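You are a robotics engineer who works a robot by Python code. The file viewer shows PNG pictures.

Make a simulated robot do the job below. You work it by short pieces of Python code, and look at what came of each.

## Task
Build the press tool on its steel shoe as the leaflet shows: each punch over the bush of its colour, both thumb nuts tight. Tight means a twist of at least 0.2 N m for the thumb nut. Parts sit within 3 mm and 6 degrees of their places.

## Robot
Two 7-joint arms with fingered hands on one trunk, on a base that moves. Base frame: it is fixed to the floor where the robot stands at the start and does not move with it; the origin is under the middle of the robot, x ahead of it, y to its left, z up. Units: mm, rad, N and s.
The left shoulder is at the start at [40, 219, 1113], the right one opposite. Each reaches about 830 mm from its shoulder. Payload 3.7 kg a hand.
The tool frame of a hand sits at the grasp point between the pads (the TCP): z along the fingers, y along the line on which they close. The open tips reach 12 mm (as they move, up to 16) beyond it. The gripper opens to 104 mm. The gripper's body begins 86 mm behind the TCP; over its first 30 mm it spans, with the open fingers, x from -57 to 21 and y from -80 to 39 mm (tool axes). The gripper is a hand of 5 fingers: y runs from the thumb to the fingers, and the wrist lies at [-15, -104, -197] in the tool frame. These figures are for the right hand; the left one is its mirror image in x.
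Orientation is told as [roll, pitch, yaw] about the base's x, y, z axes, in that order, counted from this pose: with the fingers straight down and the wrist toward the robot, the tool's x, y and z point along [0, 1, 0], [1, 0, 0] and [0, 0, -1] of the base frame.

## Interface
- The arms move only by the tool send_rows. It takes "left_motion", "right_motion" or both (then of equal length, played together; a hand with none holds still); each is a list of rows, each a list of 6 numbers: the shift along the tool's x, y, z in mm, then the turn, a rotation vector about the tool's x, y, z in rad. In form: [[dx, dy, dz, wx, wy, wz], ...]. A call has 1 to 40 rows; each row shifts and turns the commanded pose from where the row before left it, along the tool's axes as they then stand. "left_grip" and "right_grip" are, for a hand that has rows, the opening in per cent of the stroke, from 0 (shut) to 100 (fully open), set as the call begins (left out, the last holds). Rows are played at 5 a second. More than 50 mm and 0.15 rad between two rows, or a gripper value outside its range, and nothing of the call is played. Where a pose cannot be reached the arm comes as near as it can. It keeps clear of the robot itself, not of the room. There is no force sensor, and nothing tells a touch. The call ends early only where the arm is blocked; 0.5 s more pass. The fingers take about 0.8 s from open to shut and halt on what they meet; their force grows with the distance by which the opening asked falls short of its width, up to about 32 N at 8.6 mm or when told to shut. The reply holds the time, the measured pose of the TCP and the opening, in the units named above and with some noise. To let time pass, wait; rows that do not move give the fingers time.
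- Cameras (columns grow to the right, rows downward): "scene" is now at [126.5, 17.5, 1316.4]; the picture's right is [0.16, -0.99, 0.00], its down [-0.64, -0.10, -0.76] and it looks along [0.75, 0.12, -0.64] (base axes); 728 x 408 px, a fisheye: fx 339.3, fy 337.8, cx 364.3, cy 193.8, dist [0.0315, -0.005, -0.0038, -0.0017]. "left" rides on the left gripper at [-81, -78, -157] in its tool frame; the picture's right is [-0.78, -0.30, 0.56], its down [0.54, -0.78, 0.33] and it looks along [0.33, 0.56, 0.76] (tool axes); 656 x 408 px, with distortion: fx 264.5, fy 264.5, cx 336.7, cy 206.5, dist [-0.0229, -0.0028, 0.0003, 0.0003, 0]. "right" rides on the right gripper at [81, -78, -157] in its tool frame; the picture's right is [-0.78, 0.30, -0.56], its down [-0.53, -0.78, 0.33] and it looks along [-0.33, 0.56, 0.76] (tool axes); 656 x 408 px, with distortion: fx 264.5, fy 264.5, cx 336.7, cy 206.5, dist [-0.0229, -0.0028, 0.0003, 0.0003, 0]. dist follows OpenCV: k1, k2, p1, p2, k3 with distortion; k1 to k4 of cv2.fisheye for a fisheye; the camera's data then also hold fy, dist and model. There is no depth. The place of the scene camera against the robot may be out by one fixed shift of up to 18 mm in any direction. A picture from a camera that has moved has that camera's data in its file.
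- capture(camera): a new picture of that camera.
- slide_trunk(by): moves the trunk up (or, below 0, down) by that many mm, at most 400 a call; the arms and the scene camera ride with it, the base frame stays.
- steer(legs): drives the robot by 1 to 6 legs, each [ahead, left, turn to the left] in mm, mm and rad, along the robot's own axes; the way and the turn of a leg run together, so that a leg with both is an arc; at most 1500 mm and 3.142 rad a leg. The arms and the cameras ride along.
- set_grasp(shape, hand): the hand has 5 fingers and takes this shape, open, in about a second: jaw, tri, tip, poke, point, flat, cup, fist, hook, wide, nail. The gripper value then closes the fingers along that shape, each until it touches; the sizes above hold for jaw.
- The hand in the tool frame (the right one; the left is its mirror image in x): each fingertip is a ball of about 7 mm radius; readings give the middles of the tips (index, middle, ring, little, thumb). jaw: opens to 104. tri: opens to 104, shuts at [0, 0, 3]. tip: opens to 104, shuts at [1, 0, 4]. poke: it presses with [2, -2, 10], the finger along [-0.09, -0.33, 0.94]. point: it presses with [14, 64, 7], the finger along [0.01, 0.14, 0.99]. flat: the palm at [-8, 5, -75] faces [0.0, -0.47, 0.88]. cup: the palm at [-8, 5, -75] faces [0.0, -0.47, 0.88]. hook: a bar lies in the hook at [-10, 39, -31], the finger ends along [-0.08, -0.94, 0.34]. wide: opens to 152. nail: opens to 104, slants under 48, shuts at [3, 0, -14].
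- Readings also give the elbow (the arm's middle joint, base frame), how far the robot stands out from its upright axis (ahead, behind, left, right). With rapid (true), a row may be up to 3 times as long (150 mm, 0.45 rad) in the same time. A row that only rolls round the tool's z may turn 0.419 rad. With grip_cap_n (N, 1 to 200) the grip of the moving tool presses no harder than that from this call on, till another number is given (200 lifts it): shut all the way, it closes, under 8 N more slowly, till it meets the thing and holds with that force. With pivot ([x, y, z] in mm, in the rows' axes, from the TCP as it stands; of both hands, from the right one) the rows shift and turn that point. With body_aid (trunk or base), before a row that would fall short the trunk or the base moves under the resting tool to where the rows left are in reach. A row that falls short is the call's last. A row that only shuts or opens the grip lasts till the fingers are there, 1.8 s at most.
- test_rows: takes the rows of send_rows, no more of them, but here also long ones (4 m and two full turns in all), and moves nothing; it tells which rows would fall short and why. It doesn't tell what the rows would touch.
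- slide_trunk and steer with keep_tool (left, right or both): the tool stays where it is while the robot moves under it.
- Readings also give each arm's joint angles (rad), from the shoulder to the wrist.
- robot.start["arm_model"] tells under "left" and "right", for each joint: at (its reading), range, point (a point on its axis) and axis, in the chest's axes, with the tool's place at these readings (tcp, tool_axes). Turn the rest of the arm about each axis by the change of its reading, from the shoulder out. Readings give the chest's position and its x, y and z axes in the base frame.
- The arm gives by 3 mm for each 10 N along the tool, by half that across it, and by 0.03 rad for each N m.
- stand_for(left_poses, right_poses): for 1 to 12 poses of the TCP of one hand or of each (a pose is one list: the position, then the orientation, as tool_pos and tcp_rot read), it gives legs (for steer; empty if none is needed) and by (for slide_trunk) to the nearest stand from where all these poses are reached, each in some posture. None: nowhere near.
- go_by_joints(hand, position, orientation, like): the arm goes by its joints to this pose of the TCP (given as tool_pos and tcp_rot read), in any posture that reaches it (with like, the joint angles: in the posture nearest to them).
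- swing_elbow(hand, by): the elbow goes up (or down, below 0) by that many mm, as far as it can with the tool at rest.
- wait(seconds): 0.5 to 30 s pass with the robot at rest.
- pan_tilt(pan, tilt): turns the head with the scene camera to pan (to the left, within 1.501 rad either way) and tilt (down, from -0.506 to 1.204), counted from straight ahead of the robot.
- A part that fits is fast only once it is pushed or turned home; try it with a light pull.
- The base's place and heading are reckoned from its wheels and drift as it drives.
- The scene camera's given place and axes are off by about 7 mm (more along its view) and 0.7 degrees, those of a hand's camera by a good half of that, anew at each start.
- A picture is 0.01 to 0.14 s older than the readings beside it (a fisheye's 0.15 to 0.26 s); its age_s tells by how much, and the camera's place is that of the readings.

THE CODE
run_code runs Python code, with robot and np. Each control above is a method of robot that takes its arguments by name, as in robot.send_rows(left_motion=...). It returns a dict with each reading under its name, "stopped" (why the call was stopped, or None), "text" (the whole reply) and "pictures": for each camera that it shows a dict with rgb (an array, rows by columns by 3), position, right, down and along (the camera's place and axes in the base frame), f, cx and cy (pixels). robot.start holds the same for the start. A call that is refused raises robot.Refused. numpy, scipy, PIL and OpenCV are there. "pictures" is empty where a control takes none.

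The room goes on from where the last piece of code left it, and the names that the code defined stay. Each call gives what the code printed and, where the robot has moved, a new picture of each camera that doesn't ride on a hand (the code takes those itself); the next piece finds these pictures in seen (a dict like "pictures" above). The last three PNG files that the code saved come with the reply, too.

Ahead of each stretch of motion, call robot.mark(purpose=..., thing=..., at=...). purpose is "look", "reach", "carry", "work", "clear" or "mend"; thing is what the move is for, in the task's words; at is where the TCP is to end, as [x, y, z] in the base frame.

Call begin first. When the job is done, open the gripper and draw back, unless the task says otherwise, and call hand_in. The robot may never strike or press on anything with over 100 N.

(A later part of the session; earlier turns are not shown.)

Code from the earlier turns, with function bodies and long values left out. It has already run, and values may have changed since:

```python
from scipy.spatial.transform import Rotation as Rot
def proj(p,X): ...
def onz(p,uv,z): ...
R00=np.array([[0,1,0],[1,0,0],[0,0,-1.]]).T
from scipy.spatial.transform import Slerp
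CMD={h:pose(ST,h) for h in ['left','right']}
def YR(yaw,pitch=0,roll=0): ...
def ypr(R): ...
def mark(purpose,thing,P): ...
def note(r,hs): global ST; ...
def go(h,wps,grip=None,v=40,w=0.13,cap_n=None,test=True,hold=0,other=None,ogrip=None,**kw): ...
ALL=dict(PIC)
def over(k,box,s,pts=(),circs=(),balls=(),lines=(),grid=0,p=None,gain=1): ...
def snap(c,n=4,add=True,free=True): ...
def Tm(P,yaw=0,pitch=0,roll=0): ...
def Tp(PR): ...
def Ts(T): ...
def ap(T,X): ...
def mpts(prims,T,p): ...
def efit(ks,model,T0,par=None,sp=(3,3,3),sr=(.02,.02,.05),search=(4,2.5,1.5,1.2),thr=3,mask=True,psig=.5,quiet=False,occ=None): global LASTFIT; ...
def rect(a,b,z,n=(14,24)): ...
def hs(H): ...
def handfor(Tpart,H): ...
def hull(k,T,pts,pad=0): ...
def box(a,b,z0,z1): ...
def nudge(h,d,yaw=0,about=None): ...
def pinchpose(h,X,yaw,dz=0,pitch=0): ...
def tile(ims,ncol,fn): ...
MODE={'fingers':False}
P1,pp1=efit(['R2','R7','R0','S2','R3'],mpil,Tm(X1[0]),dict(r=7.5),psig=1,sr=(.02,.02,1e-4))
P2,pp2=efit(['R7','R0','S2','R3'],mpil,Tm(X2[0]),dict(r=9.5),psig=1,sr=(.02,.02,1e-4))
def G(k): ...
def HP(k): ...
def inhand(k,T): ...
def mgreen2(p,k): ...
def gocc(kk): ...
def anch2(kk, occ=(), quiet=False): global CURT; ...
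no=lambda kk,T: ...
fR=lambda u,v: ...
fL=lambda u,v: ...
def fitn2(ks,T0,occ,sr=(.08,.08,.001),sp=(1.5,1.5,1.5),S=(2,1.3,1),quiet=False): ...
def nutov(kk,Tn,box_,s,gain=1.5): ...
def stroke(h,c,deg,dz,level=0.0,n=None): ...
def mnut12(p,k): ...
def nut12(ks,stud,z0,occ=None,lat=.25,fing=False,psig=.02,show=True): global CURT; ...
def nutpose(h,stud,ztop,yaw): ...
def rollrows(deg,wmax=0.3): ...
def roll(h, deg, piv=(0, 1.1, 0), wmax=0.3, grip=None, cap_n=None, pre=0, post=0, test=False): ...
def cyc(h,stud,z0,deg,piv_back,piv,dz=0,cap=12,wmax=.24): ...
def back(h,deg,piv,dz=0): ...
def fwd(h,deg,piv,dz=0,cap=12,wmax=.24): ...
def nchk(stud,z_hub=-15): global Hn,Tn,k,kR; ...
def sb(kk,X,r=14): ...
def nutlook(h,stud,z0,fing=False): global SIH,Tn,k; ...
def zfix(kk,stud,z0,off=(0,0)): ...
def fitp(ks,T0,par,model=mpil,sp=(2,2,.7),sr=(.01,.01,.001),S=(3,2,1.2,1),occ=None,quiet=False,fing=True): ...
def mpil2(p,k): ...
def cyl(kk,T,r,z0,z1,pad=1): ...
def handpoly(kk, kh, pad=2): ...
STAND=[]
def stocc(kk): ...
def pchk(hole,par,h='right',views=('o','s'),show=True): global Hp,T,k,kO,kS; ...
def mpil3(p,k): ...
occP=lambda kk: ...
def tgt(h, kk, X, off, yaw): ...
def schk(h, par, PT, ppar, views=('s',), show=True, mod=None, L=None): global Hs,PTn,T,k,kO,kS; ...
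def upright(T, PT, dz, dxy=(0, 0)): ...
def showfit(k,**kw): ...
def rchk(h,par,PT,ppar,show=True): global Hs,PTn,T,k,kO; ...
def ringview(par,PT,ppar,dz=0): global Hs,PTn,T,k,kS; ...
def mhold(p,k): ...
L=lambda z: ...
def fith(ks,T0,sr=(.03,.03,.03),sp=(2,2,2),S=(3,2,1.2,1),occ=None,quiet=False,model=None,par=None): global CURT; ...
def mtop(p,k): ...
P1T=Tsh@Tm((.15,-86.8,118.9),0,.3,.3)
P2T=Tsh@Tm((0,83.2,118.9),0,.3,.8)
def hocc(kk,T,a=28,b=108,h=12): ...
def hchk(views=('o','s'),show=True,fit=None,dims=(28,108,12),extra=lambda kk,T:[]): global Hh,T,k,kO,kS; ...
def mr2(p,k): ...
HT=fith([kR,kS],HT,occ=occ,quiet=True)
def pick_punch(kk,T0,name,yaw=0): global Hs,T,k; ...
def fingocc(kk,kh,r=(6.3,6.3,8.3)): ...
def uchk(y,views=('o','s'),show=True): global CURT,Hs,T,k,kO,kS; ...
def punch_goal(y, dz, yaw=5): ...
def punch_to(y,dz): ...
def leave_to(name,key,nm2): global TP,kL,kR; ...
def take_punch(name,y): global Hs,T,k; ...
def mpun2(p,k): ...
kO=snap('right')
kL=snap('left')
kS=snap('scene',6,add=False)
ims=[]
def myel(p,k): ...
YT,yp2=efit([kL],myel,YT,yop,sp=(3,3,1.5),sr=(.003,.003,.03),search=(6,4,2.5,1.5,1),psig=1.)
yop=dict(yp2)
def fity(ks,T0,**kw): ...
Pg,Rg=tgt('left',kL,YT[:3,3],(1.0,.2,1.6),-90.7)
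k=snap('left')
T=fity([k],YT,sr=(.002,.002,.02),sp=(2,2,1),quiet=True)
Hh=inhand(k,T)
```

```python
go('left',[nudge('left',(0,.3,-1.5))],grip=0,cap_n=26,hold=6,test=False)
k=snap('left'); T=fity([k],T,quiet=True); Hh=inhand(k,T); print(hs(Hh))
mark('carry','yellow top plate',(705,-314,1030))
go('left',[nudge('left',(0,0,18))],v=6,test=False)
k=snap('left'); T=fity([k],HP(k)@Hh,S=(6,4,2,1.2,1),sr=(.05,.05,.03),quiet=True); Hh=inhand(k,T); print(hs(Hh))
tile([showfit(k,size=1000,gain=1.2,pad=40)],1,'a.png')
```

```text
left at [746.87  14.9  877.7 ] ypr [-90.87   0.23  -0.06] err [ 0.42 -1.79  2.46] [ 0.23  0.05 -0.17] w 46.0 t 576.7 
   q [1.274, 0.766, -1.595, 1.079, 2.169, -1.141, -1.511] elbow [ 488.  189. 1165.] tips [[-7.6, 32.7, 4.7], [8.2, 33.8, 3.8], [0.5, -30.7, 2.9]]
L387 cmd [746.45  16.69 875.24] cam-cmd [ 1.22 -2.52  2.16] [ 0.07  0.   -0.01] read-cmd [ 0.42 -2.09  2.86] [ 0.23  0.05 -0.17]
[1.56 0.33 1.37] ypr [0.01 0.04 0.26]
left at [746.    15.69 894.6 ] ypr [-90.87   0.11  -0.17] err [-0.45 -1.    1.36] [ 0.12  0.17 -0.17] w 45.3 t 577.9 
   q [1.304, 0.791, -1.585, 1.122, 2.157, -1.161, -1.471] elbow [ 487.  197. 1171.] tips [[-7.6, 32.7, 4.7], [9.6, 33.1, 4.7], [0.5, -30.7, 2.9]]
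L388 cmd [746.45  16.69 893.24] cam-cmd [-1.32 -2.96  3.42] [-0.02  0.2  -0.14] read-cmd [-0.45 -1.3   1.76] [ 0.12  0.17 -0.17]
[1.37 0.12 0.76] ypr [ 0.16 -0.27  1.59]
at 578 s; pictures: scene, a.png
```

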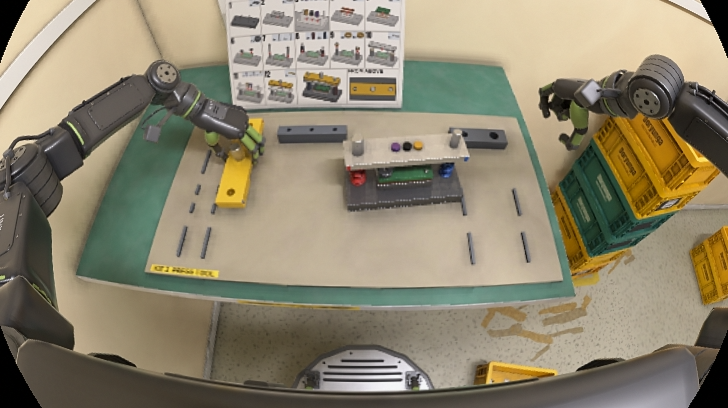

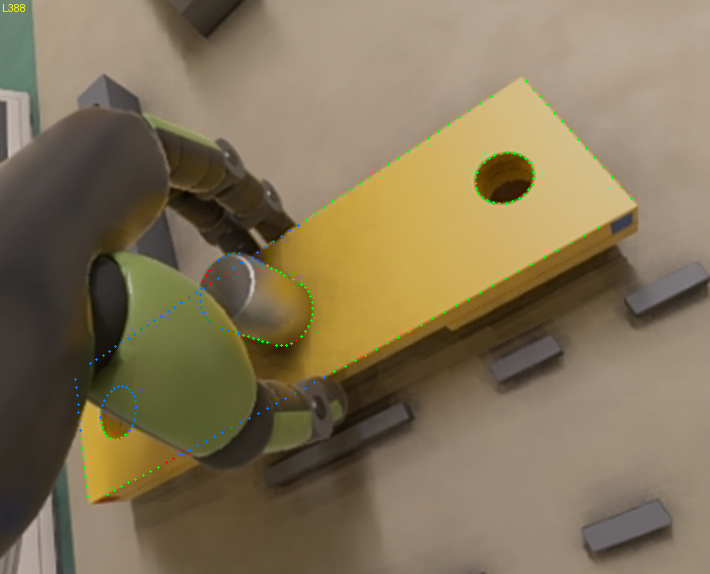

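```python
r=robot.wait(seconds=2); note(r,['left'])
k=snap('left'); T=fity([k],HP(k)@Hh,S=(4,2,1.2,1),sr=(.05,.05,.03),quiet=True); Hh=inhand(k,T); print(hs(Hh))
# pillar tops from the last clear pictures
for kk in ('R384','S385'):
    Tn=fith([kk],HT,sp=(3,3,1.5),sr=(.005,.005,.008),S=(6,4,2,1.2,1),occ={kk:[cyl(kk,P1T,10,1,-36),cyl(kk,P2T,12,1,-36)]+[cyl(kk,HT@Tm((0,y,8)),9,1,-8) for y in (-20,0,20)]},quiet=True)
    ALL[kk]['corr']=HT@np.linalg.inv(Tn)@ALL[kk].get('corr',np.eye(4))
def mtop2(p,k): return [('y',(0,0),p['r'],-30,-4,20),('c',(0,0,-1.1),p['r'],'far'),('c',(0,0,0),p['r']-1.1)]
ims=[]; iH=np.linalg.inv(HT)
for nm,PT,pp,ks,y in (('thin',P1T,pp1,['R384','S385'],-85),('thick',P2T,pp2,['S385'],85)):
    Tn=fitp(ks,HT@Tm((0,y,34.7)),pp,model=mtop2,sp=(1.5,1.5,.5),sr=(.01,.01,.001),S=(3,2,1.2,1),fing=False,quiet=True); print(nm,Ts(iH@Tn))
    ims+=[showfit(kk,size=400,gain=1.1) for kk in ks]
tile(ims,4,'a.png')
```

```text
left at [746.31  15.67 894.6 ] ypr [-90.87   0.11  -0.17] err [-0.14 -1.02  1.36] [ 0.12  0.17 -0.17] w 45.3 t 579.9 
   q [1.304, 0.791, -1.585, 1.122, 2.157, -1.161, -1.473] elbow [ 487.  196. 1173.] tips [[-7.6, 32.7, 4.7], [9.6, 33.1, 4.7], [0.5, -30.7, 2.9]]
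L389 cmd [746.45  16.69 893.24] cam-cmd [-0.98 -3.03  3.39] [-0.03  0.15 -0.12] read-cmd [-0.14 -1.32  1.76] [ 0.12  0.17 -0.17]
[1.4  0.12 0.76] ypr [ 0.11 -0.12  1.77]
thin [  0.07 -85.05  34.27] ypr [-0.    0.14  0.21]
thick [ 0.64 83.67 34.79] ypr [-0.    0.03  0.03]
at 580 s; pictures: scene, a.png
```

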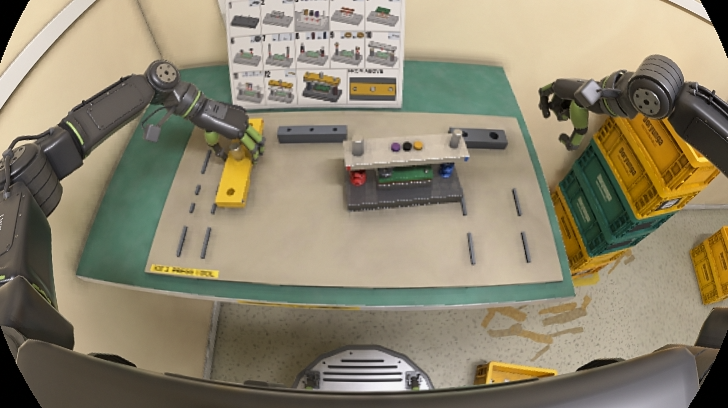

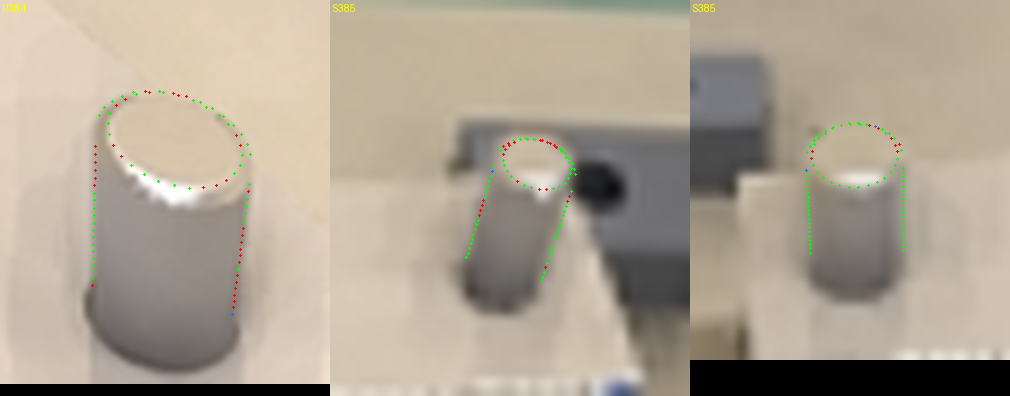

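```python
P1T=HT@Tm((.1,-85.1,34.6)); P2T=HT@Tm((.3,84.4,34.6)); STAND[0]=(P2T,11,0,-119); STAND[1]=(P1T,9,0,-119)
YG=HT@Tm((.2,-.35,34.6+20))
Pa,Ra=handfor(YG@Tm((0,0,10)),Hh); Pa=Pa+[.3,2.2,-1]; print(Pa,ypr(Ra))
P0,R0=CMD['left']
mark('carry','yellow top plate',Pa)
go('left',[(P0+[0,0,50],YR(-88)),((742,-10,1020),YR(-65)),((725,-130,1048),YR(-30)),((708,-270,1040),YR(0,0,-1.5)),(Pa,Ra)],v=30,w=.11)
def ychk(views=('o','s'),show=True):
    global k,kO,kS,T,Hh
    yo=lambda kk,T:[hull(kk,T,box(29,109,1,-21),1),cyl(kk,T,13,0,33)]
    k=snap('left'); T=HP(k)@Hh; T=fity([k],T,S=(5,3,1.5,1),sr=(.04,.04,.03),quiet=True); Hh=inhand(k,T)
    def an(kk,occ):
        # anchor on the shoe, green plate and holder
        ho=hull(kk,HT,box(29,109,1,-15),1)
        anch2(kk,occ+[ho]+stocc(kk),quiet=True)
    an(k,yo(k,T)); T=HP(k)@Hh; ks=[k]; occ={k:[]}
    print('own view   ',Ts(iH@T),'| in hand',hs(Hh))
    for v,c in (('o','right'),('s','scene')):
        if v in views:
            kk=snap(c,6 if c=='scene' else 4,add=False); an(kk,yo(kk,T)+handpoly(kk,k)); ks.append(kk); occ[kk]=handpoly(kk,k)
            if v=='o': kO=kk
            else: kS=kk
    T=fity(ks,T,sp=(1.5,1.5,1.5),S=(4,2.5,1.5,1),occ=occ,quiet=True); Tr=iH@T
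    print('all views  ',Ts(Tr))
    for y,PT in ((85,P2T),(-85,P1T)): print('hole bottom - pillar top',ap(Tr,(0,y,-20))-(iH@PT)[:3,3])
    ims=[]
    for kk,sz in zip(ks,(800,700,800)):
        u=proj(G(kk),np.r_[ap(T,box(30,110,5,-20)),ap(HT,box(30,110,0,-14))]); Hh_,W_=ALL[kk]['rgb'].shape[:2]
        bx=(max(0,u[:,0].min()),max(0,u[:,1].min()),min(W_,u[:,0].max()),min(Hh_,u[:,1].max()))
        ls=[(ap(M,A),ap(M,B)) for M in (T,HT) for _,A,B,_n in rect(27.8,107.65,0)]
        ims.append(over(kk,bx,max(2,int(sz/max(bx[2]-bx[0],bx[3]-bx[1]))),gain=1.15,lines=ls,circs=[(ap(T,(0,-85,0)),8.45),(ap(T,(0,85,0)),10.3),(P1T[:3,3],7.65,(255,0,255)),(P2T[:3,3],9.8,(255,0,255))]))
    if show: tile(ims,2,'a.png')
ychk()
```

```text
[ 704.09 -312.77 1030.48] [ 5.7   0.24 -1.47]
left at [ 701.94 -315.2  1033.8 ] ypr [ 5.67  0.34 -1.15] err [-2.15 -2.44  3.32] [ 0.32  0.14 -0.02] w 0.1 t 584.1 
   q [1.765, 0.059, -1.791, 1.656, 1.101, -1.428, 1.784] elbow [ 573.  -17. 1292.] tips [[-7.3, 6.2, 4.0], [8.0, 2.9, 2.1], [-0.5, 0.7, 1.6]]
L390 cmd [ 704.09 -312.77 1030.48] cam-cmd [-0.77 -2.34  3.8 ] [0.2  0.04 0.07] read-cmd [-2.15 -2.74  3.72] [ 0.32  0.14 -0.02]
own view    [ 1.32 -0.47 68.2 ] ypr [-0.11 -1.37 -1.31] | in hand [-0.01 -0.56  1.77] ypr [ 0.2  -1.82  0.28]
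R391 cmd [ 700. -565. 1025.] cam-cmd [-1.95 -2.69  2.9 ] [-0.17 -0.01 -0.29] read-cmd [-1.18 -1.24  3.2 ] [-0.05  0.22 -0.14]
picture S392
all views   [ 2.23 -1.2  65.98] ypr [ 1.   -7.75  0.22]
hole bottom - pillar top [ 3.1  -0.49 11.88]
hole bottom - pillar top [ 6.35 -0.96 11.24]
at 584 s; pictures: scene, a.png
```

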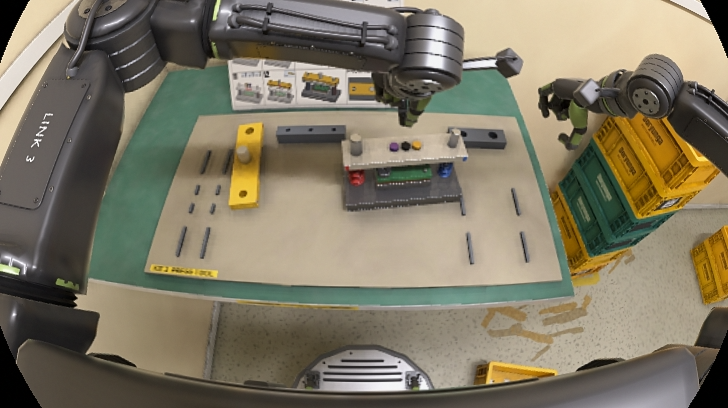

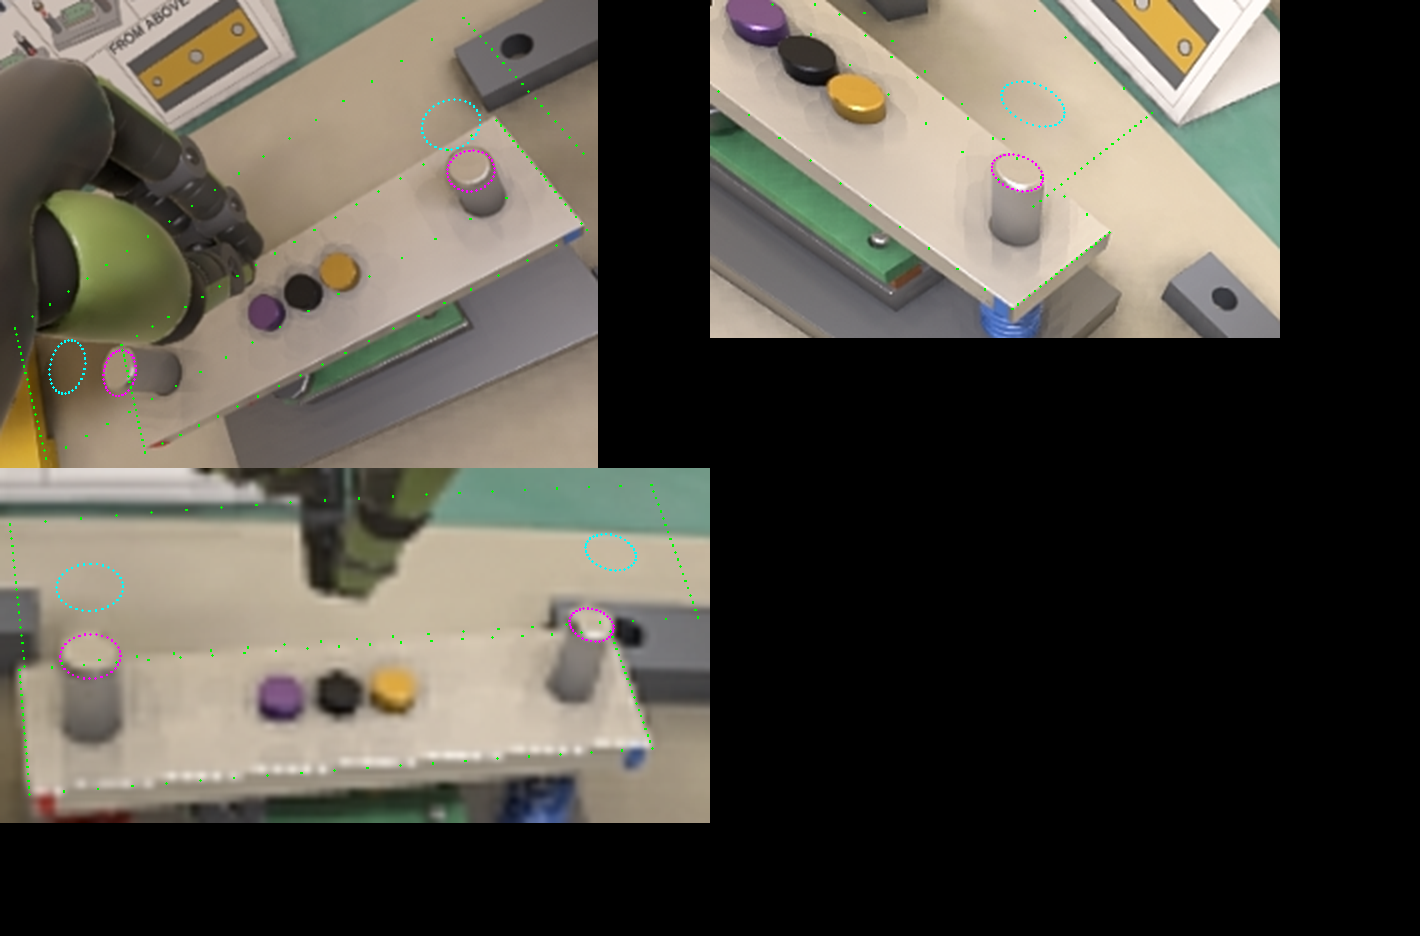

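```python
p=G(kS)
A=np.array(onz(p,[(243.5,193.5)],879.3)).ravel(); B=np.array(onz(p,[(249.5,130)],879.3)).ravel(); print(A,B)
YT=Tm((A+B)/2,np.degrees(np.arctan2(*(B-A)[1::-1]))-90)
YT=fity([kS],YT,sp=(4,4,.5),sr=(.003,.003,.05),S=(5,3,2,1.2,1))
a=showfit(kS,size=700,gain=1.1,pad=25)
kk='L388'; T=fity([kk],HP(kk)@Tp(((0,0,0),R00.T))@Tm((1.37,.12,.76),.16,-.27,1.59),quiet=True)
ls=[(ap(T,(-27.8,-75,z)),ap(T,(-27.8,-20,z))) for z in (0,-11,-20)]
b=over(kk,sb(kk,ap(T,(-28,-50,-8)),30),12,gain=1.5,lines=ls)
kk='L337'; T=fity([kk],Tm((746.8,13.4,879.3),-90.8),sp=(2,2,1),sr=(.003,.003,.01),quiet=True)
ls=[(ap(T,(27.8,20,z)),ap(T,(27.8,75,z))) for z in (0,-11,-20)]
c=over(kk,sb(kk,ap(T,(28,45,-8)),22),14,gain=1.4,lines=ls)
tile([a,b,c],3,'a.png')
```

```text
[669.73  -8.06 879.3 ] [840.31  14.64 879.3 ]
fit ['S392'] [754.08   4.42 879.52] ypr [-83.01   0.     0.1 ] {'a': 27.82, 'b': 107.69, 'r1': 8.48, 'r2': 10.3, 'rs': 11.89, 'hs': 31.93} sd [0.39 0.25 0.47] [0.16 0.11 0.1 ] n [223] rms 0.24
at 584 s; pictures: a.png
```

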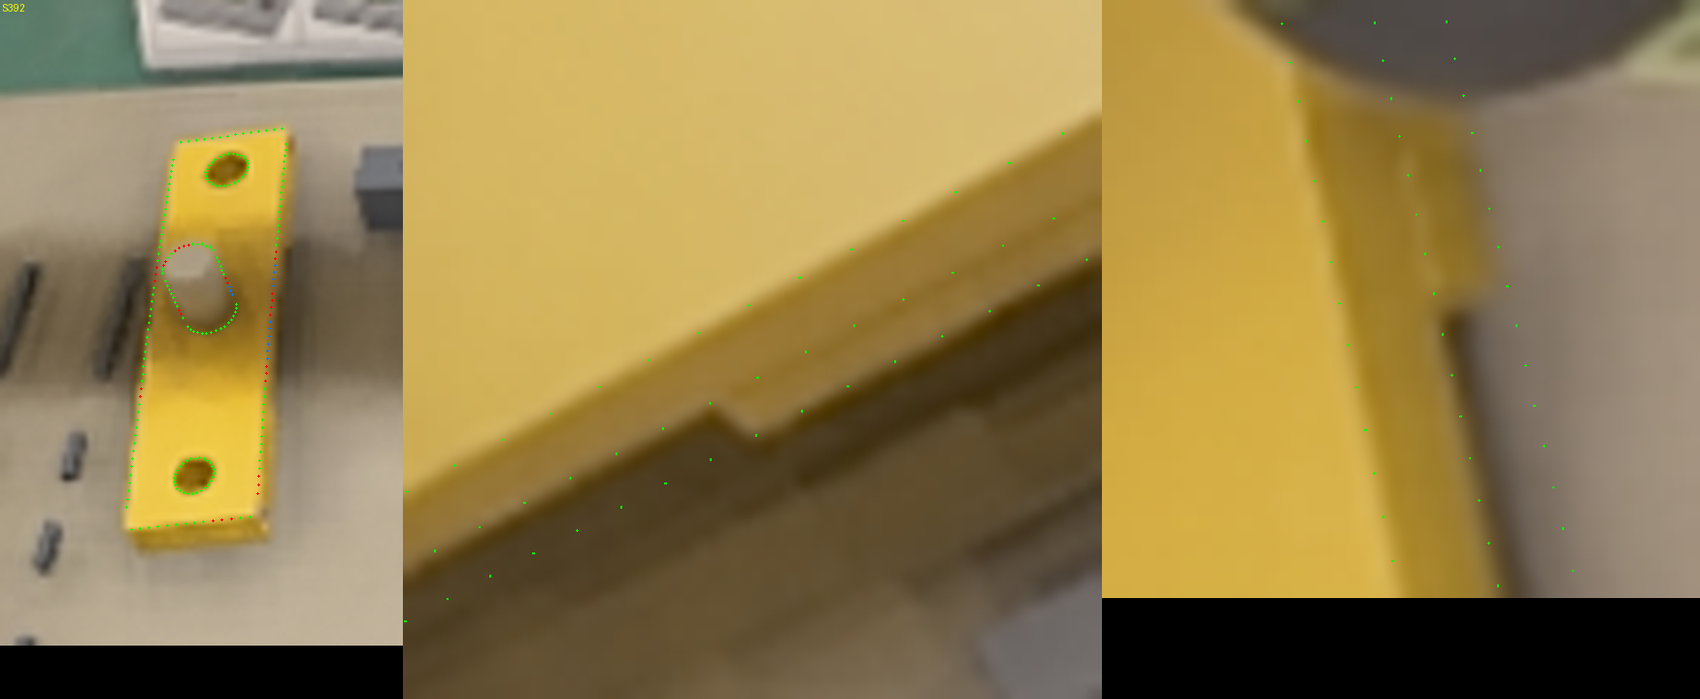

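```python
Pl,Rl=pinchpose('left',(754,4.4,935),-83); Pl=Pl+[0,3,0]
mark('mend','yellow top plate',Pl)
go('left',[((715,-250,1040),YR(-10)),((732,-150,1036),YR(-38)),((750,-20,995),YR(-74)),(Pl,Rl)],grip=65)
kL=snap('left')
YT=fity([kL],YT,sp=(4,4,1),sr=(.003,.003,.03),S=(6,4,2,1.2,1),quiet=True); print(Ts(YT),hs(inhand(kL,YT)))
tile([showfit(kL,size=1100,gain=1.2,pad=40)],1,'a.png')
```

```text
left at [754.64   6.37 939.1 ] ypr [-83.36   0.11  -0.06] err [-0.02 -1.41  4.1 ] [ 0.11  0.07 -0.36] w 63.9 t 587.5 
   q [1.4, 0.833, -1.62, 1.222, 2.149, -1.103, -1.272] elbow [ 484.  206. 1198.] tips [[-8.6, 39.0, 4.7], [9.5, 39.5, 4.4], [0.0, -39.8, 3.1]]
L393 cmd [754.66   7.78 935.  ] cam-cmd [ 0.4  -0.77  2.53] [ 0.06  0.19 -0.22] read-cmd [-0.02 -1.71  4.5 ] [ 0.11  0.07 -0.36]
[751.65   2.77 878.27] ypr [-82.78   0.03   0.15] [  3.96  -3.53 -58.72] ypr [ 0.38 -0.03  0.22]
at 587 s; pictures: scene, a.png
```

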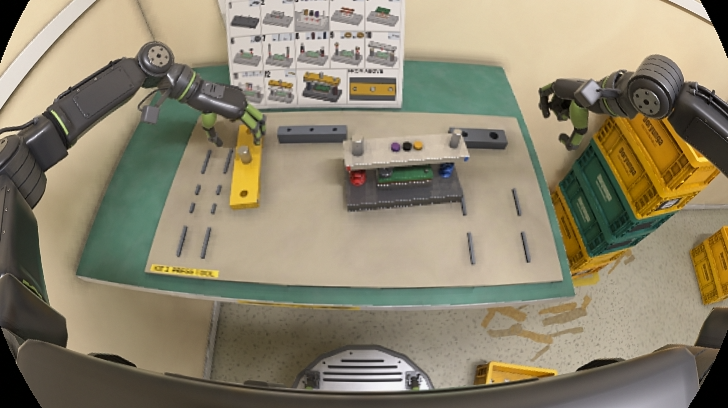

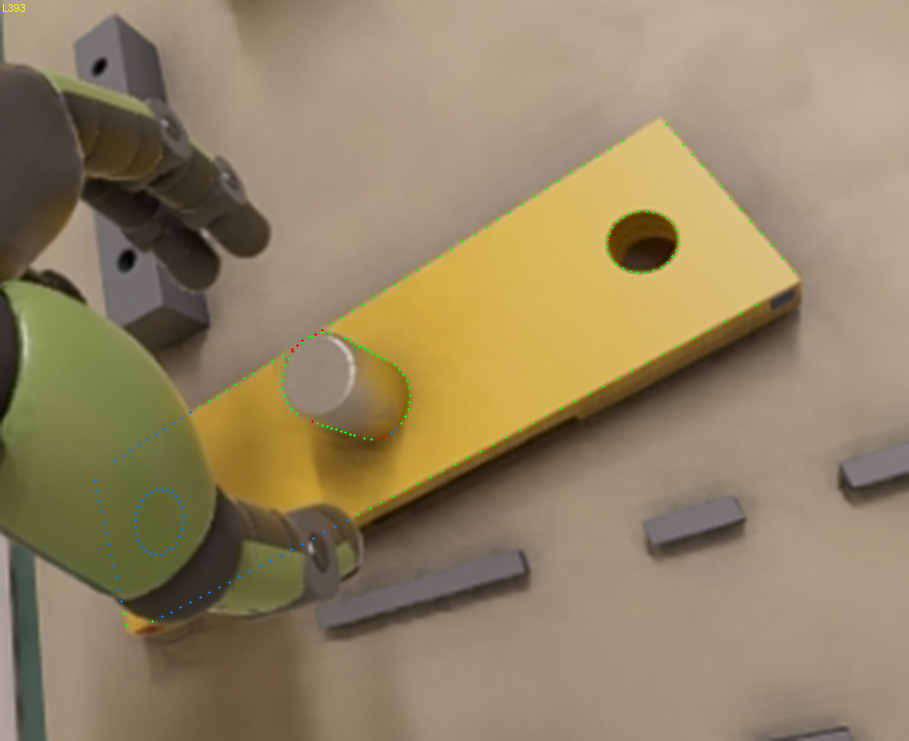

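```python
Pg,Rg=tgt('left',kL,YT[:3,3],(1.2,.8,8.0),-82.6); print(Pg)
mark('mend','yellow top plate',Pg)
go('left',[(Pg+[0,0,30],Rg),(Pg,Rg)],v=16)
k=snap('left'); T=fity([k],YT,sr=(.002,.002,.02),sp=(2,2,1),S=(4,2,1.2,1),quiet=True); Hh=inhand(k,T); print(hs(Hh))
tile([showfit(k,size=1100,gain=1.2,pad=40)],1,'a.png')
```

```text
[750.61   4.56 868.28]
left at [750.93   2.8  871.5 ] ypr [-82.79  -0.06  -0.17] err [ 0.32 -1.76  3.22] [-0.08  0.16 -0.19] w 63.9 t 589.0 
   q [1.279, 0.785, -1.634, 1.15, 2.161, -1.004, -1.361] elbow [ 486.  196. 1166.] tips [[-8.6, 39.0, 4.7], [7.9, 40.2, 3.9], [0.0, -39.8, 3.1]]
L394 cmd [750.61   4.56 868.28] cam-cmd [-1.14 -2.27  3.29] [-0.07  0.19 -0.1 ] read-cmd [ 0.32 -2.06  3.62] [-0.08  0.16 -0.19]
[-0.23  1.01  7.98] ypr [-0.1   0.09  0.29]
at 589 s; pictures: scene, a.png
```

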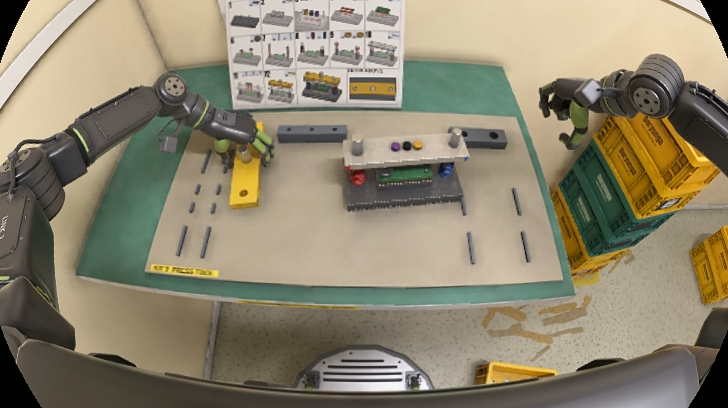

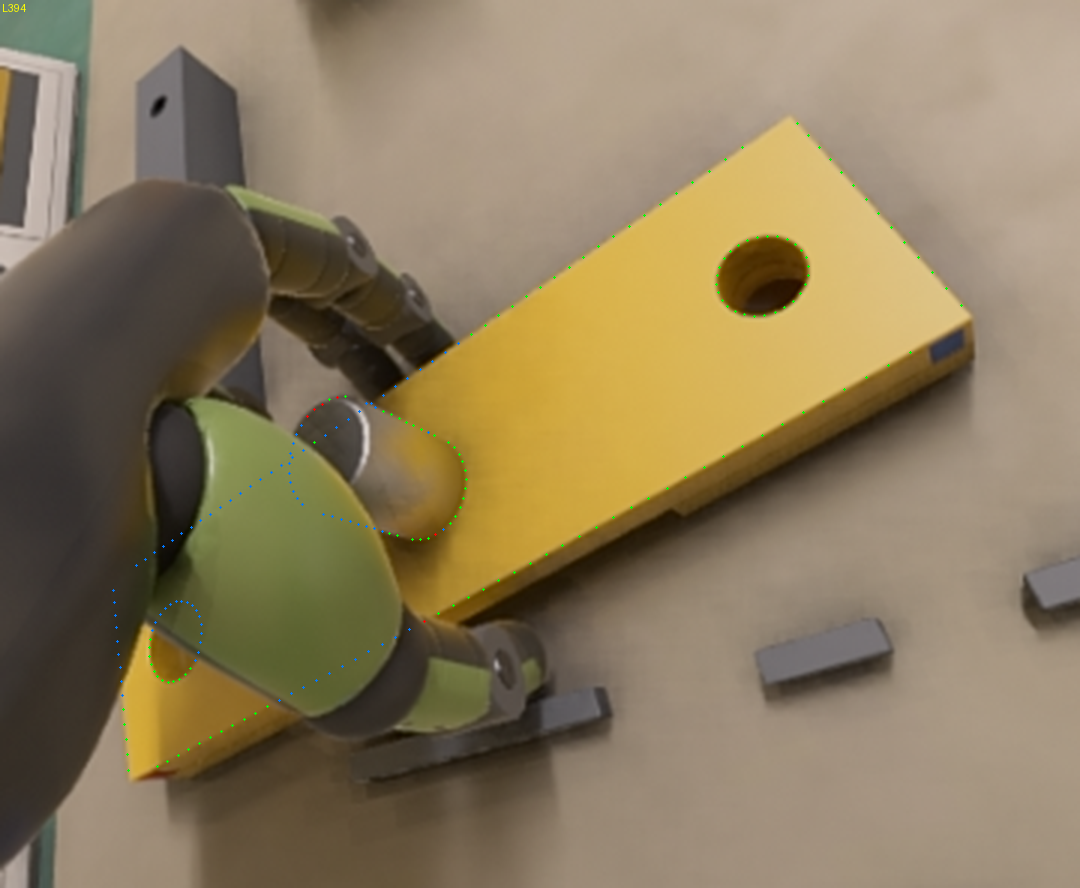

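```python
go('left',[nudge('left',(-.1,1.3,-.8))],grip=0,cap_n=32,hold=6,test=False)
k=snap('left'); T=fity([k],T,quiet=True,S=(5,3,1.5,1)); Hh=inhand(k,T); print(hs(Hh))
mark('carry','yellow top plate',(705,-314,1030))
go('left',[nudge('left',(0,0,24))],v=6,test=False)
k=snap('left'); T=fity([k],HP(k)@Hh,S=(6,4,2,1.2,1),sr=(.05,.05,.03),quiet=True); Hh=inhand(k,T); print(hs(Hh))
tile([showfit(k,size=1000,gain=1.2,pad=40)],1,'a.png')
```

```text
left at [751.05   4.16 870.2 ] ypr [-82.68   0.06  -0.29] err [ 0.54 -1.71  2.72] [ 0.02  0.29 -0.08] w 44.0 t 591.0 
   q [1.278, 0.787, -1.632, 1.147, 2.161, -1.007, -1.365] elbow [ 488.  194. 1169.] tips [[-9.3, 33.3, 3.5], [9.2, 33.0, 3.8], [-0.8, -30.7, 3.4]]
L395 cmd [750.51   5.86 867.48] cam-cmd [-0.05 -2.5   3.32] [ 0.04  0.22 -0.09] read-cmd [ 0.54 -2.01  3.12] [ 0.02  0.29 -0.08]
[1.13 0.94 8.08] ypr [-0.15 -0.09  0.33]
left at [751.14   4.12 892.4 ] ypr [-82.68   0.29  -0.23] err [ 0.63 -1.74  0.92] [ 0.25  0.26 -0.08] w 23.4 t 592.4 
   q [1.318, 0.812, -1.625, 1.196, 2.14, -1.033, -1.312] elbow [ 483.  201. 1175.] tips [[-8.8, 16.1, 0.2], [9.0, 10.1, -0.2], [1.6, -19.0, 1.8]]
L396 cmd [750.51   5.86 891.48] cam-cmd [ 0.55 -2.6   2.48] [ 0.23  0.23 -0.07] read-cmd [ 0.63 -2.04  1.32] [ 0.25  0.26 -0.08]
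[ 0.88  2.2  13.44] ypr [-1.69  1.03 -2.15]
at 592 s; pictures: scene, a.png
```

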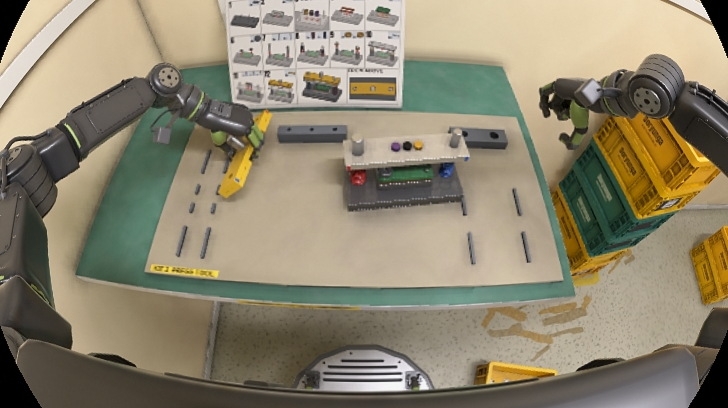

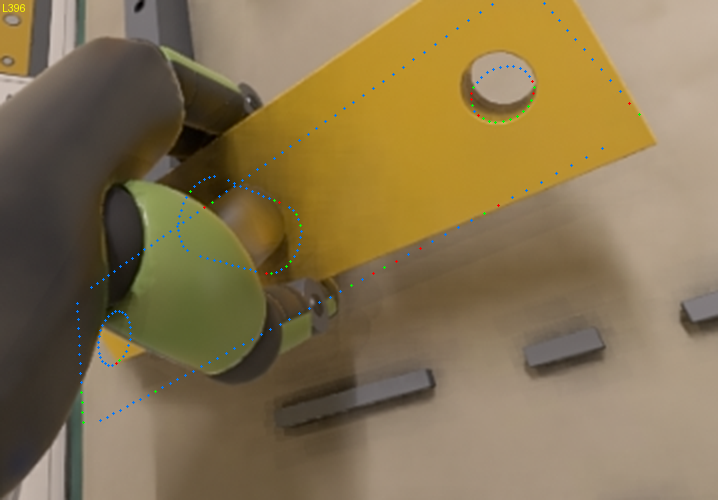

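```python
kS=snap('scene',6,add=False); anch2(kS,[hull(kS,HT,box(29,109,1,-15),1)]+stocc(kS),quiet=True)
def myel0(p,k): return [('c',(0,-85,0),p['r1']),('c',(0,85,0),p['r2'])]+rect(p['a'],p['b'],0,n=(14,50))
best=[]
for pit in (-25,-32,-40,-48):
  for z in (14,20,26):
    for x in (-12,-6,0):
        T0=HP(k)@Tp(((0,0,0),R00.T))@Tm((x,1,z),0,pit,0)
        try:
            Tn=fith([k],T0,model=myel0,par=yop,sp=(6,6,6),sr=(.15,.15,.1),S=(10,7,4,2,1.2),quiet=True)
            data,cams,T_,pa,model=LASTFIT; ok,e,n,w=data[k]; X,_=mpts(model(pa,k),T_,cams[k]); dd=np.abs(((proj(cams[k],X)-e)*n).sum(1))
            best.append((int((ok&(dd<.5)).sum()),Tn))
        except Exception as ex: pass
best.sort(key=lambda b:-b[0]); print([(b[0],hs(inhand(k,b[1]))) for b in best[:4]])
T=fith([k],best[0][1],model=myel0,par=yop,S=(2,1.2,1),quiet=True); Hh=inhand(k,T)
ls=[(ap(T,A),ap(T,B)) for z in (0,-20) for _,A,B,_n in rect(27.8,107.65,z)]
print('lowest',ap(T,box(27.8,107.6,0,-20))[:,2].round(1))
tile([over(k,(230,120,560,370),3,gain=1.2,lines=ls),over(kS,(190,90,300,210),7,lines=ls)],2,'a.png')
```

```text
picture S397
[(74, '[ 4.56  0.87 24.15] ypr [ -3.81 -40.01  -9.98]'), (74, '[ 4.53  0.88 24.2 ] ypr [ -3.79 -40.15 -10.  ]'), (74, '[ 4.53  0.88 24.19] ypr [ -3.78 -40.17 -10.01]'), (73, '[ 4.63  0.85 24.08] ypr [ -3.86 -39.8   -9.97]')]
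lowest [913.3 898.2 884.3 869.2 949.  933.9 920.  904.9]
at 592 s; pictures: a.png
```

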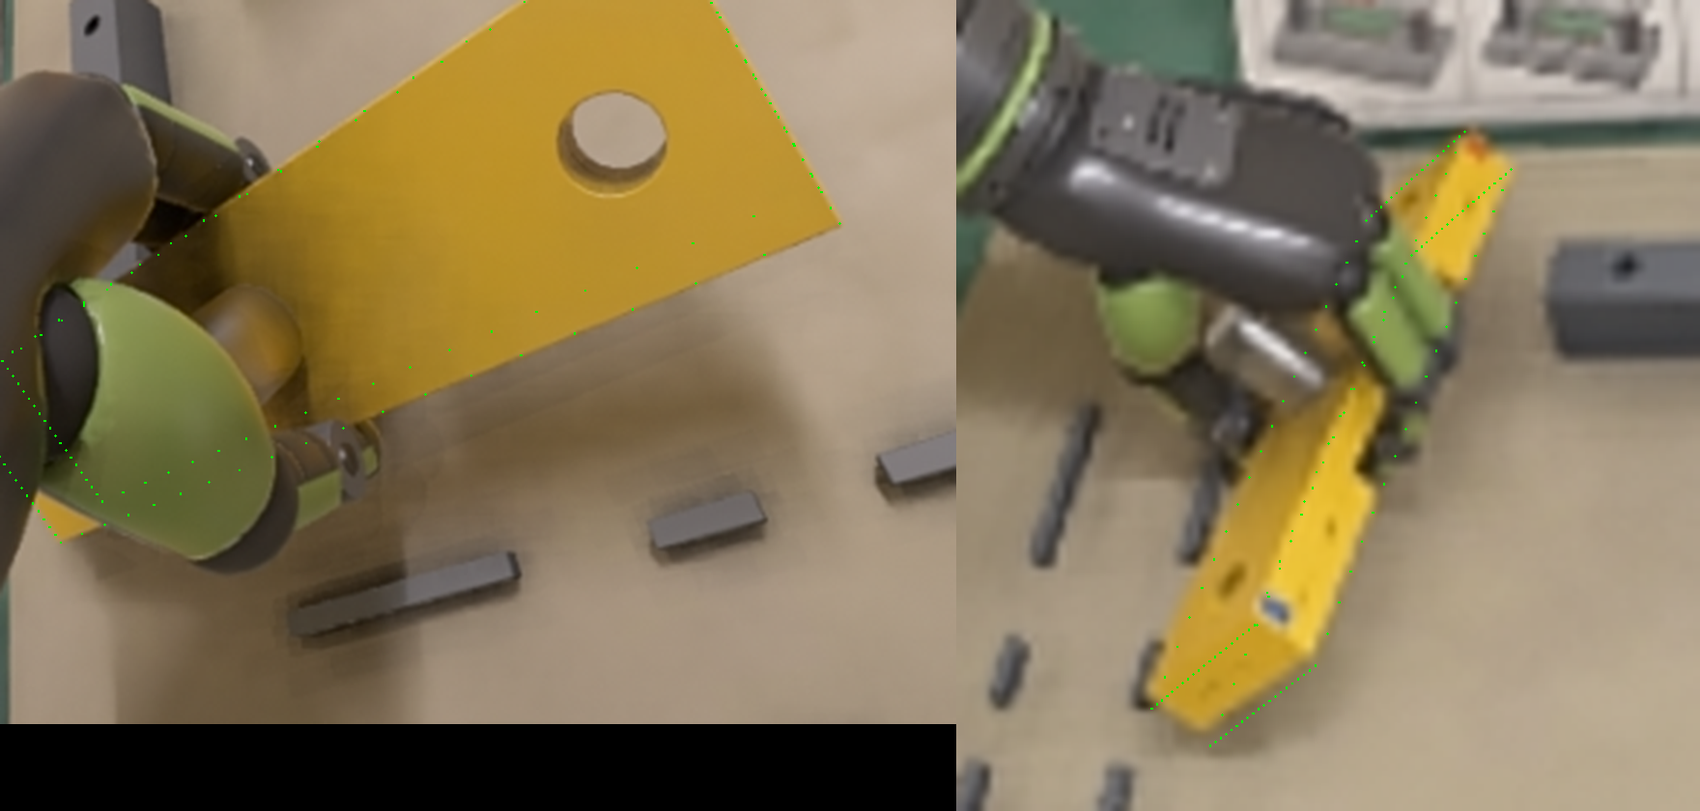

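```python
from scipy.optimize import least_squares
obs=[(k,(-27.8,-107.65,0),(519.7,197.1)),(k,(-27.8,107.65,0),(250.9,306.2)),(k,(0,-85,0),(440.7,168.8)),(kS,(-27.8,-107.65,0),(217.5,191.6)),(kS,(27.8,-107.65,0),(233.6,178.7)),(kS,(27.8,107.65,0),(264.9,109.2)),(kS,(-27.8,-107.65,-20),(225.3,197.7)),(kS,(27.8,-107.65,-20),(241.9,186.3))]
def mk(v): M=np.eye(4); M[:3,:3]=Rot.from_rotvec(v[3:]).as_matrix(); M[:3,3]=v[:3]; return T@M
def f(v): return np.concatenate([(proj(G(kk),ap(mk(v),X))[0]-uv)*(1 if kk==k else .7) for kk,X,uv in obs])
s=least_squares(f,np.zeros(6),x_scale=[1,1,1,.01,.01,.01]); print(s.fun.round(1)); T=mk(s.x)
T=fith([k],T,model=myel0,par=yop,sp=(1,1,1),S=(2.5,1.5,1),quiet=True); Hh=inhand(k,T); print(hs(Hh))
print(ap(T,box(27.8,107.6,0,-20)).round(1)); print('shank top',ap(T,(0,0,32)).round(1))
print('tips in plate frame',ap(np.linalg.inv(Hh),ALL[k]['tips'][[0,1,4]]).round(1))
ls=[(ap(T,A),ap(T,B)) for z in (0,-20) for _,A,B,_n in rect(27.8,107.65,z)]
tile([over(k,(230,100,560,370),3,gain=1.2,lines=ls),over(kS,(190,90,300,210),6,lines=ls)],2,'a.png')
```

```text
[ 0.5 -0.2 -0.1 -0.  -1.3  0.2 -0.3  1.1 -0.8  1.4  0.1  0.   0.2  0.8 -0.3  0.5]
[ 4.43  0.9  24.3 ] ypr [ -3.69 -40.51 -10.04]
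[[644.5  26.7 913.3]
 [641.8  13.8 898.3]
 [857.4  16.1 884.2]
 [854.7   3.1 869.3]
 [647.3 -15.5 949.3]
 [644.6 -28.5 934.3]
 [860.2 -26.2 920.3]
 [857.5 -39.2 905.3]]
shank top [756.7  21.  940.8]
tips in plate frame [[ -6.6  -4.2 -27.7]
 [-11.7  12.1 -19.9]
 [-34.8   0.   -4.7]]
at 592 s; pictures: a.png
```

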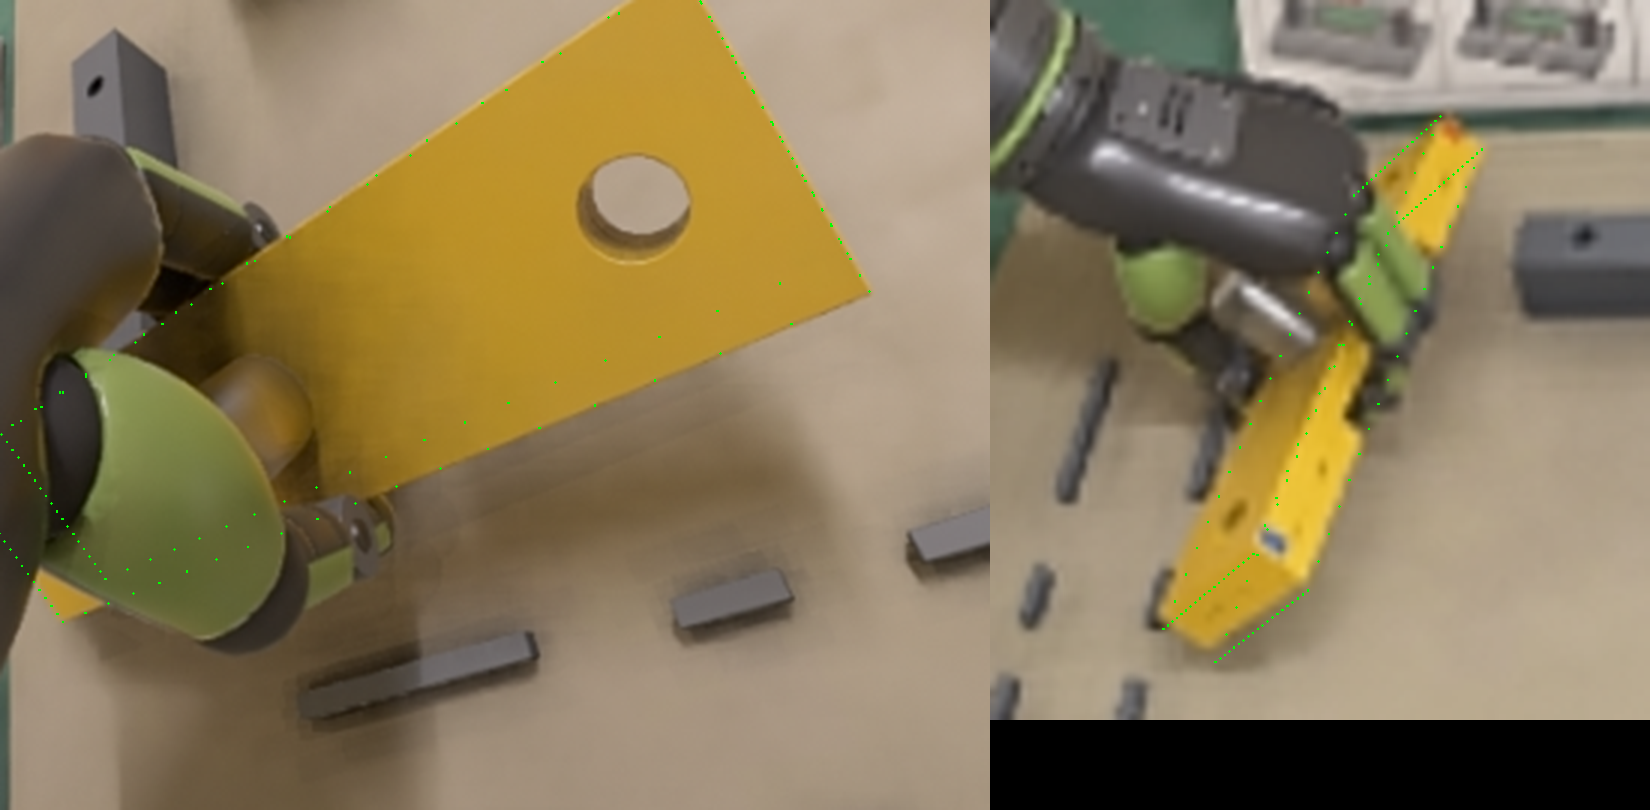

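```python
P0,R0=CMD['left']; R1=Rot.from_rotvec(np.radians(-7.5)*np.array([.05,.999,0])).as_matrix()@R0
mark('mend','yellow top plate',P0+[0,15,-22.5])
go('left',[(P0+[0,10,-5],Rot.from_rotvec(np.radians(-5)*np.array([.05,.999,0])).as_matrix()@R0),(P0+[0,15,-16],R1),(P0+[0,15,-22.5],R1)],v=4,w=.025,test=False)
k=snap('left'); T=fith([k],HP(k)@Hh,model=myel0,par=yop,sp=(3,3,3),sr=(.08,.08,.05),S=(6,4,2,1),quiet=True); Hh=inhand(k,T); print(hs(Hh))
print(ap(T,box(27.8,107.6,0,-20)).round(1))
ls=[(ap(T,A),ap(T,B)) for z in (0,) for _,A,B,_n in rect(27.8,107.65,z)]
tile([over(k,(230,100,560,370),3,gain=1.2,lines=ls)],1,'a.png')
```

```text
left at [751.47  19.08 872.1 ] ypr [-82.91  -1.38   7.33] err [ 0.96 -1.78  3.12] [-0.05  0.04 -0.22] w 23.8 t 594.7 
   q [1.234, 0.888, -1.581, 1.271, 2.115, -0.89, -1.422] elbow [ 463.  218. 1163.] tips [[-8.4, 16.8, 1.2], [10.5, 11.5, 0.6], [-0.3, -18.1, 2.0]]
L398 cmd [750.51  20.86 868.98] cam-cmd [ 0.23 -2.57  3.99] [-0.1   0.01 -0.16] read-cmd [ 0.96 -2.08  3.52] [-0.05  0.04 -0.22]
[ 5.27  0.28 23.78] ypr [ -3.01 -37.61 -10.68]
[[641.8  40.7 879.4]
 [641.   28.3 863.7]
 [856.8  32.1 875.8]
 [856.   19.8 860.1]
 [640.6  -3.  913.8]
 [639.9 -15.3 898.1]
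 [855.6 -11.5 910.2]
 [854.9 -23.9 894.5]]
at 595 s; pictures: scene, a.png
```

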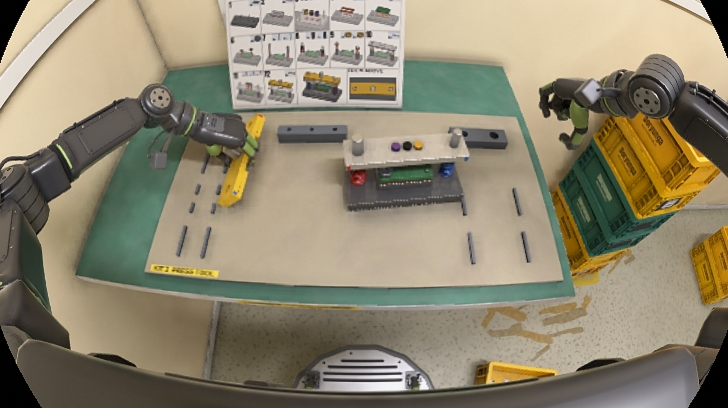

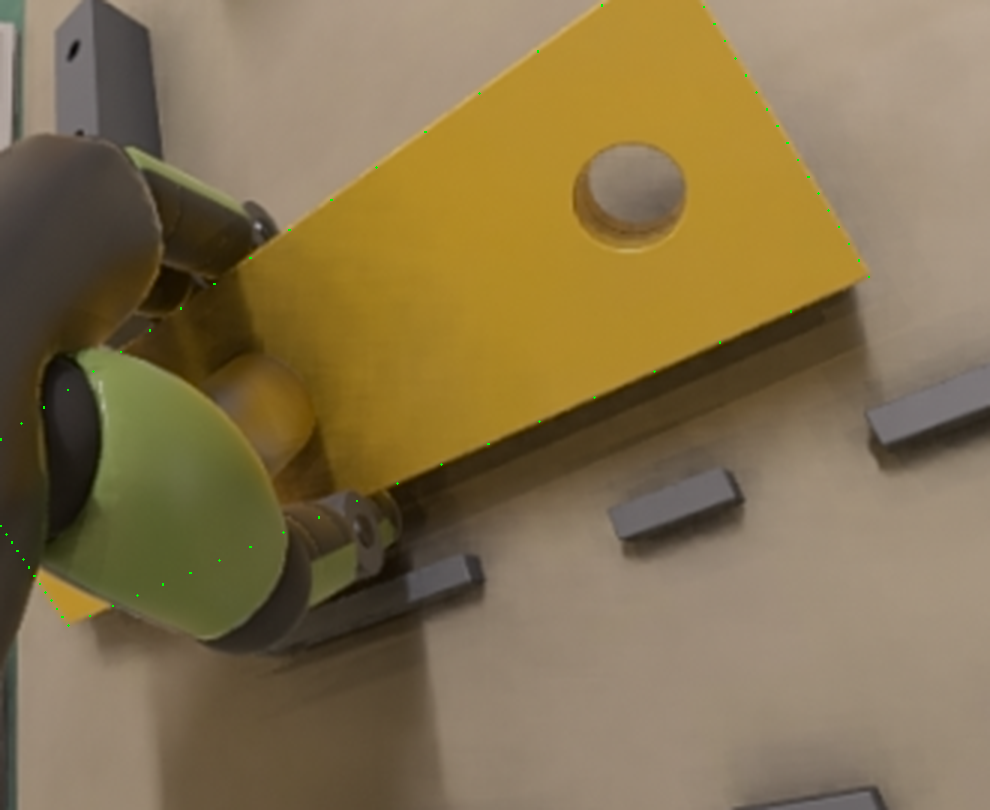

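```python
P0,R0=CMD['left']; u=np.array([.05,-1,0])
for wd,s,f in ((32,4,.25),(42,9,.5),(54,15,.75),(68,22,1.)):
    R=Slerp([0,1],Rot.from_matrix([R0,YR(-88)]))(f).as_matrix()
    go('left',[(P0+u*s+[0,0,1.5*f],R)],grip=wd,hold=1,test=False)
k=snap('left'); kS=snap('scene',6,add=False)
tile([over(k,(230,100,560,370),3,gain=1.2),over(kS,(190,90,320,220),6)],2,'a.png')
```

```text
left at [752.03  16.48 872.6 ] ypr [-84.17  -0.69   5.61] err [ 1.33 -0.38  3.24] [ 0.25 -0.04 -0.17] w 33.3 t 595.6 
   q [1.267, 0.855, -1.625, 1.23, 2.147, -0.927, -1.433] elbow [ 470.  210. 1167.] tips [[-7.7, 20.8, 1.0], [8.6, 14.1, -0.7], [0.5, -22.7, 1.7]]
left at [751.95   9.07 871.6 ] ypr [-85.54  -0.46   3.78] err [ 1.   -2.79  1.87] [ 0.13 -0.06 -0.22] w 47.8 t 596.5 
   q [1.272, 0.819, -1.623, 1.187, 2.155, -0.977, -1.44] elbow [ 482.  202. 1166.] tips [[-8.6, 36.7, 3.6], [7.2, 30.8, 4.1], [0.2, -28.8, 3.1]]
left at [751.16   4.43 871.9 ] ypr [-86.92   0.11   2.01] err [-0.1  -1.43  1.79] [ 0.39 -0.13 -0.26] w 58.3 t 597.4 
   q [1.279, 0.784, -1.625, 1.147, 2.159, -1.026, -1.442] elbow [ 486.  196. 1165.] tips [[-8.8, 41.0, 4.1], [9.6, 36.1, 4.1], [-0.5, -35.3, 2.4]]
left at [753.98  -2.2  872.6 ] ypr [-87.89   0.17  -0.06] err [ 2.37 -1.07  2.12] [0.17 0.06 0.11] w 68.3 t 598.4 
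   q [1.285, 0.744, -1.625, 1.094, 2.169, -1.077, -1.442] elbow [ 497.  186. 1164.] tips [[-8.8, 41.0, 4.1], [9.1, 42.5, 3.3], [-0.5, -42.5, 2.7]]
L399 cmd [751.61  -1.14 870.48] cam-cmd [-0.14 -2.89  2.85] [0.18 0.16 0.15] read-cmd [ 2.37 -1.37  2.52] [0.17 0.06 0.11]
picture S400
at 598 s; pictures: scene, a.png
```

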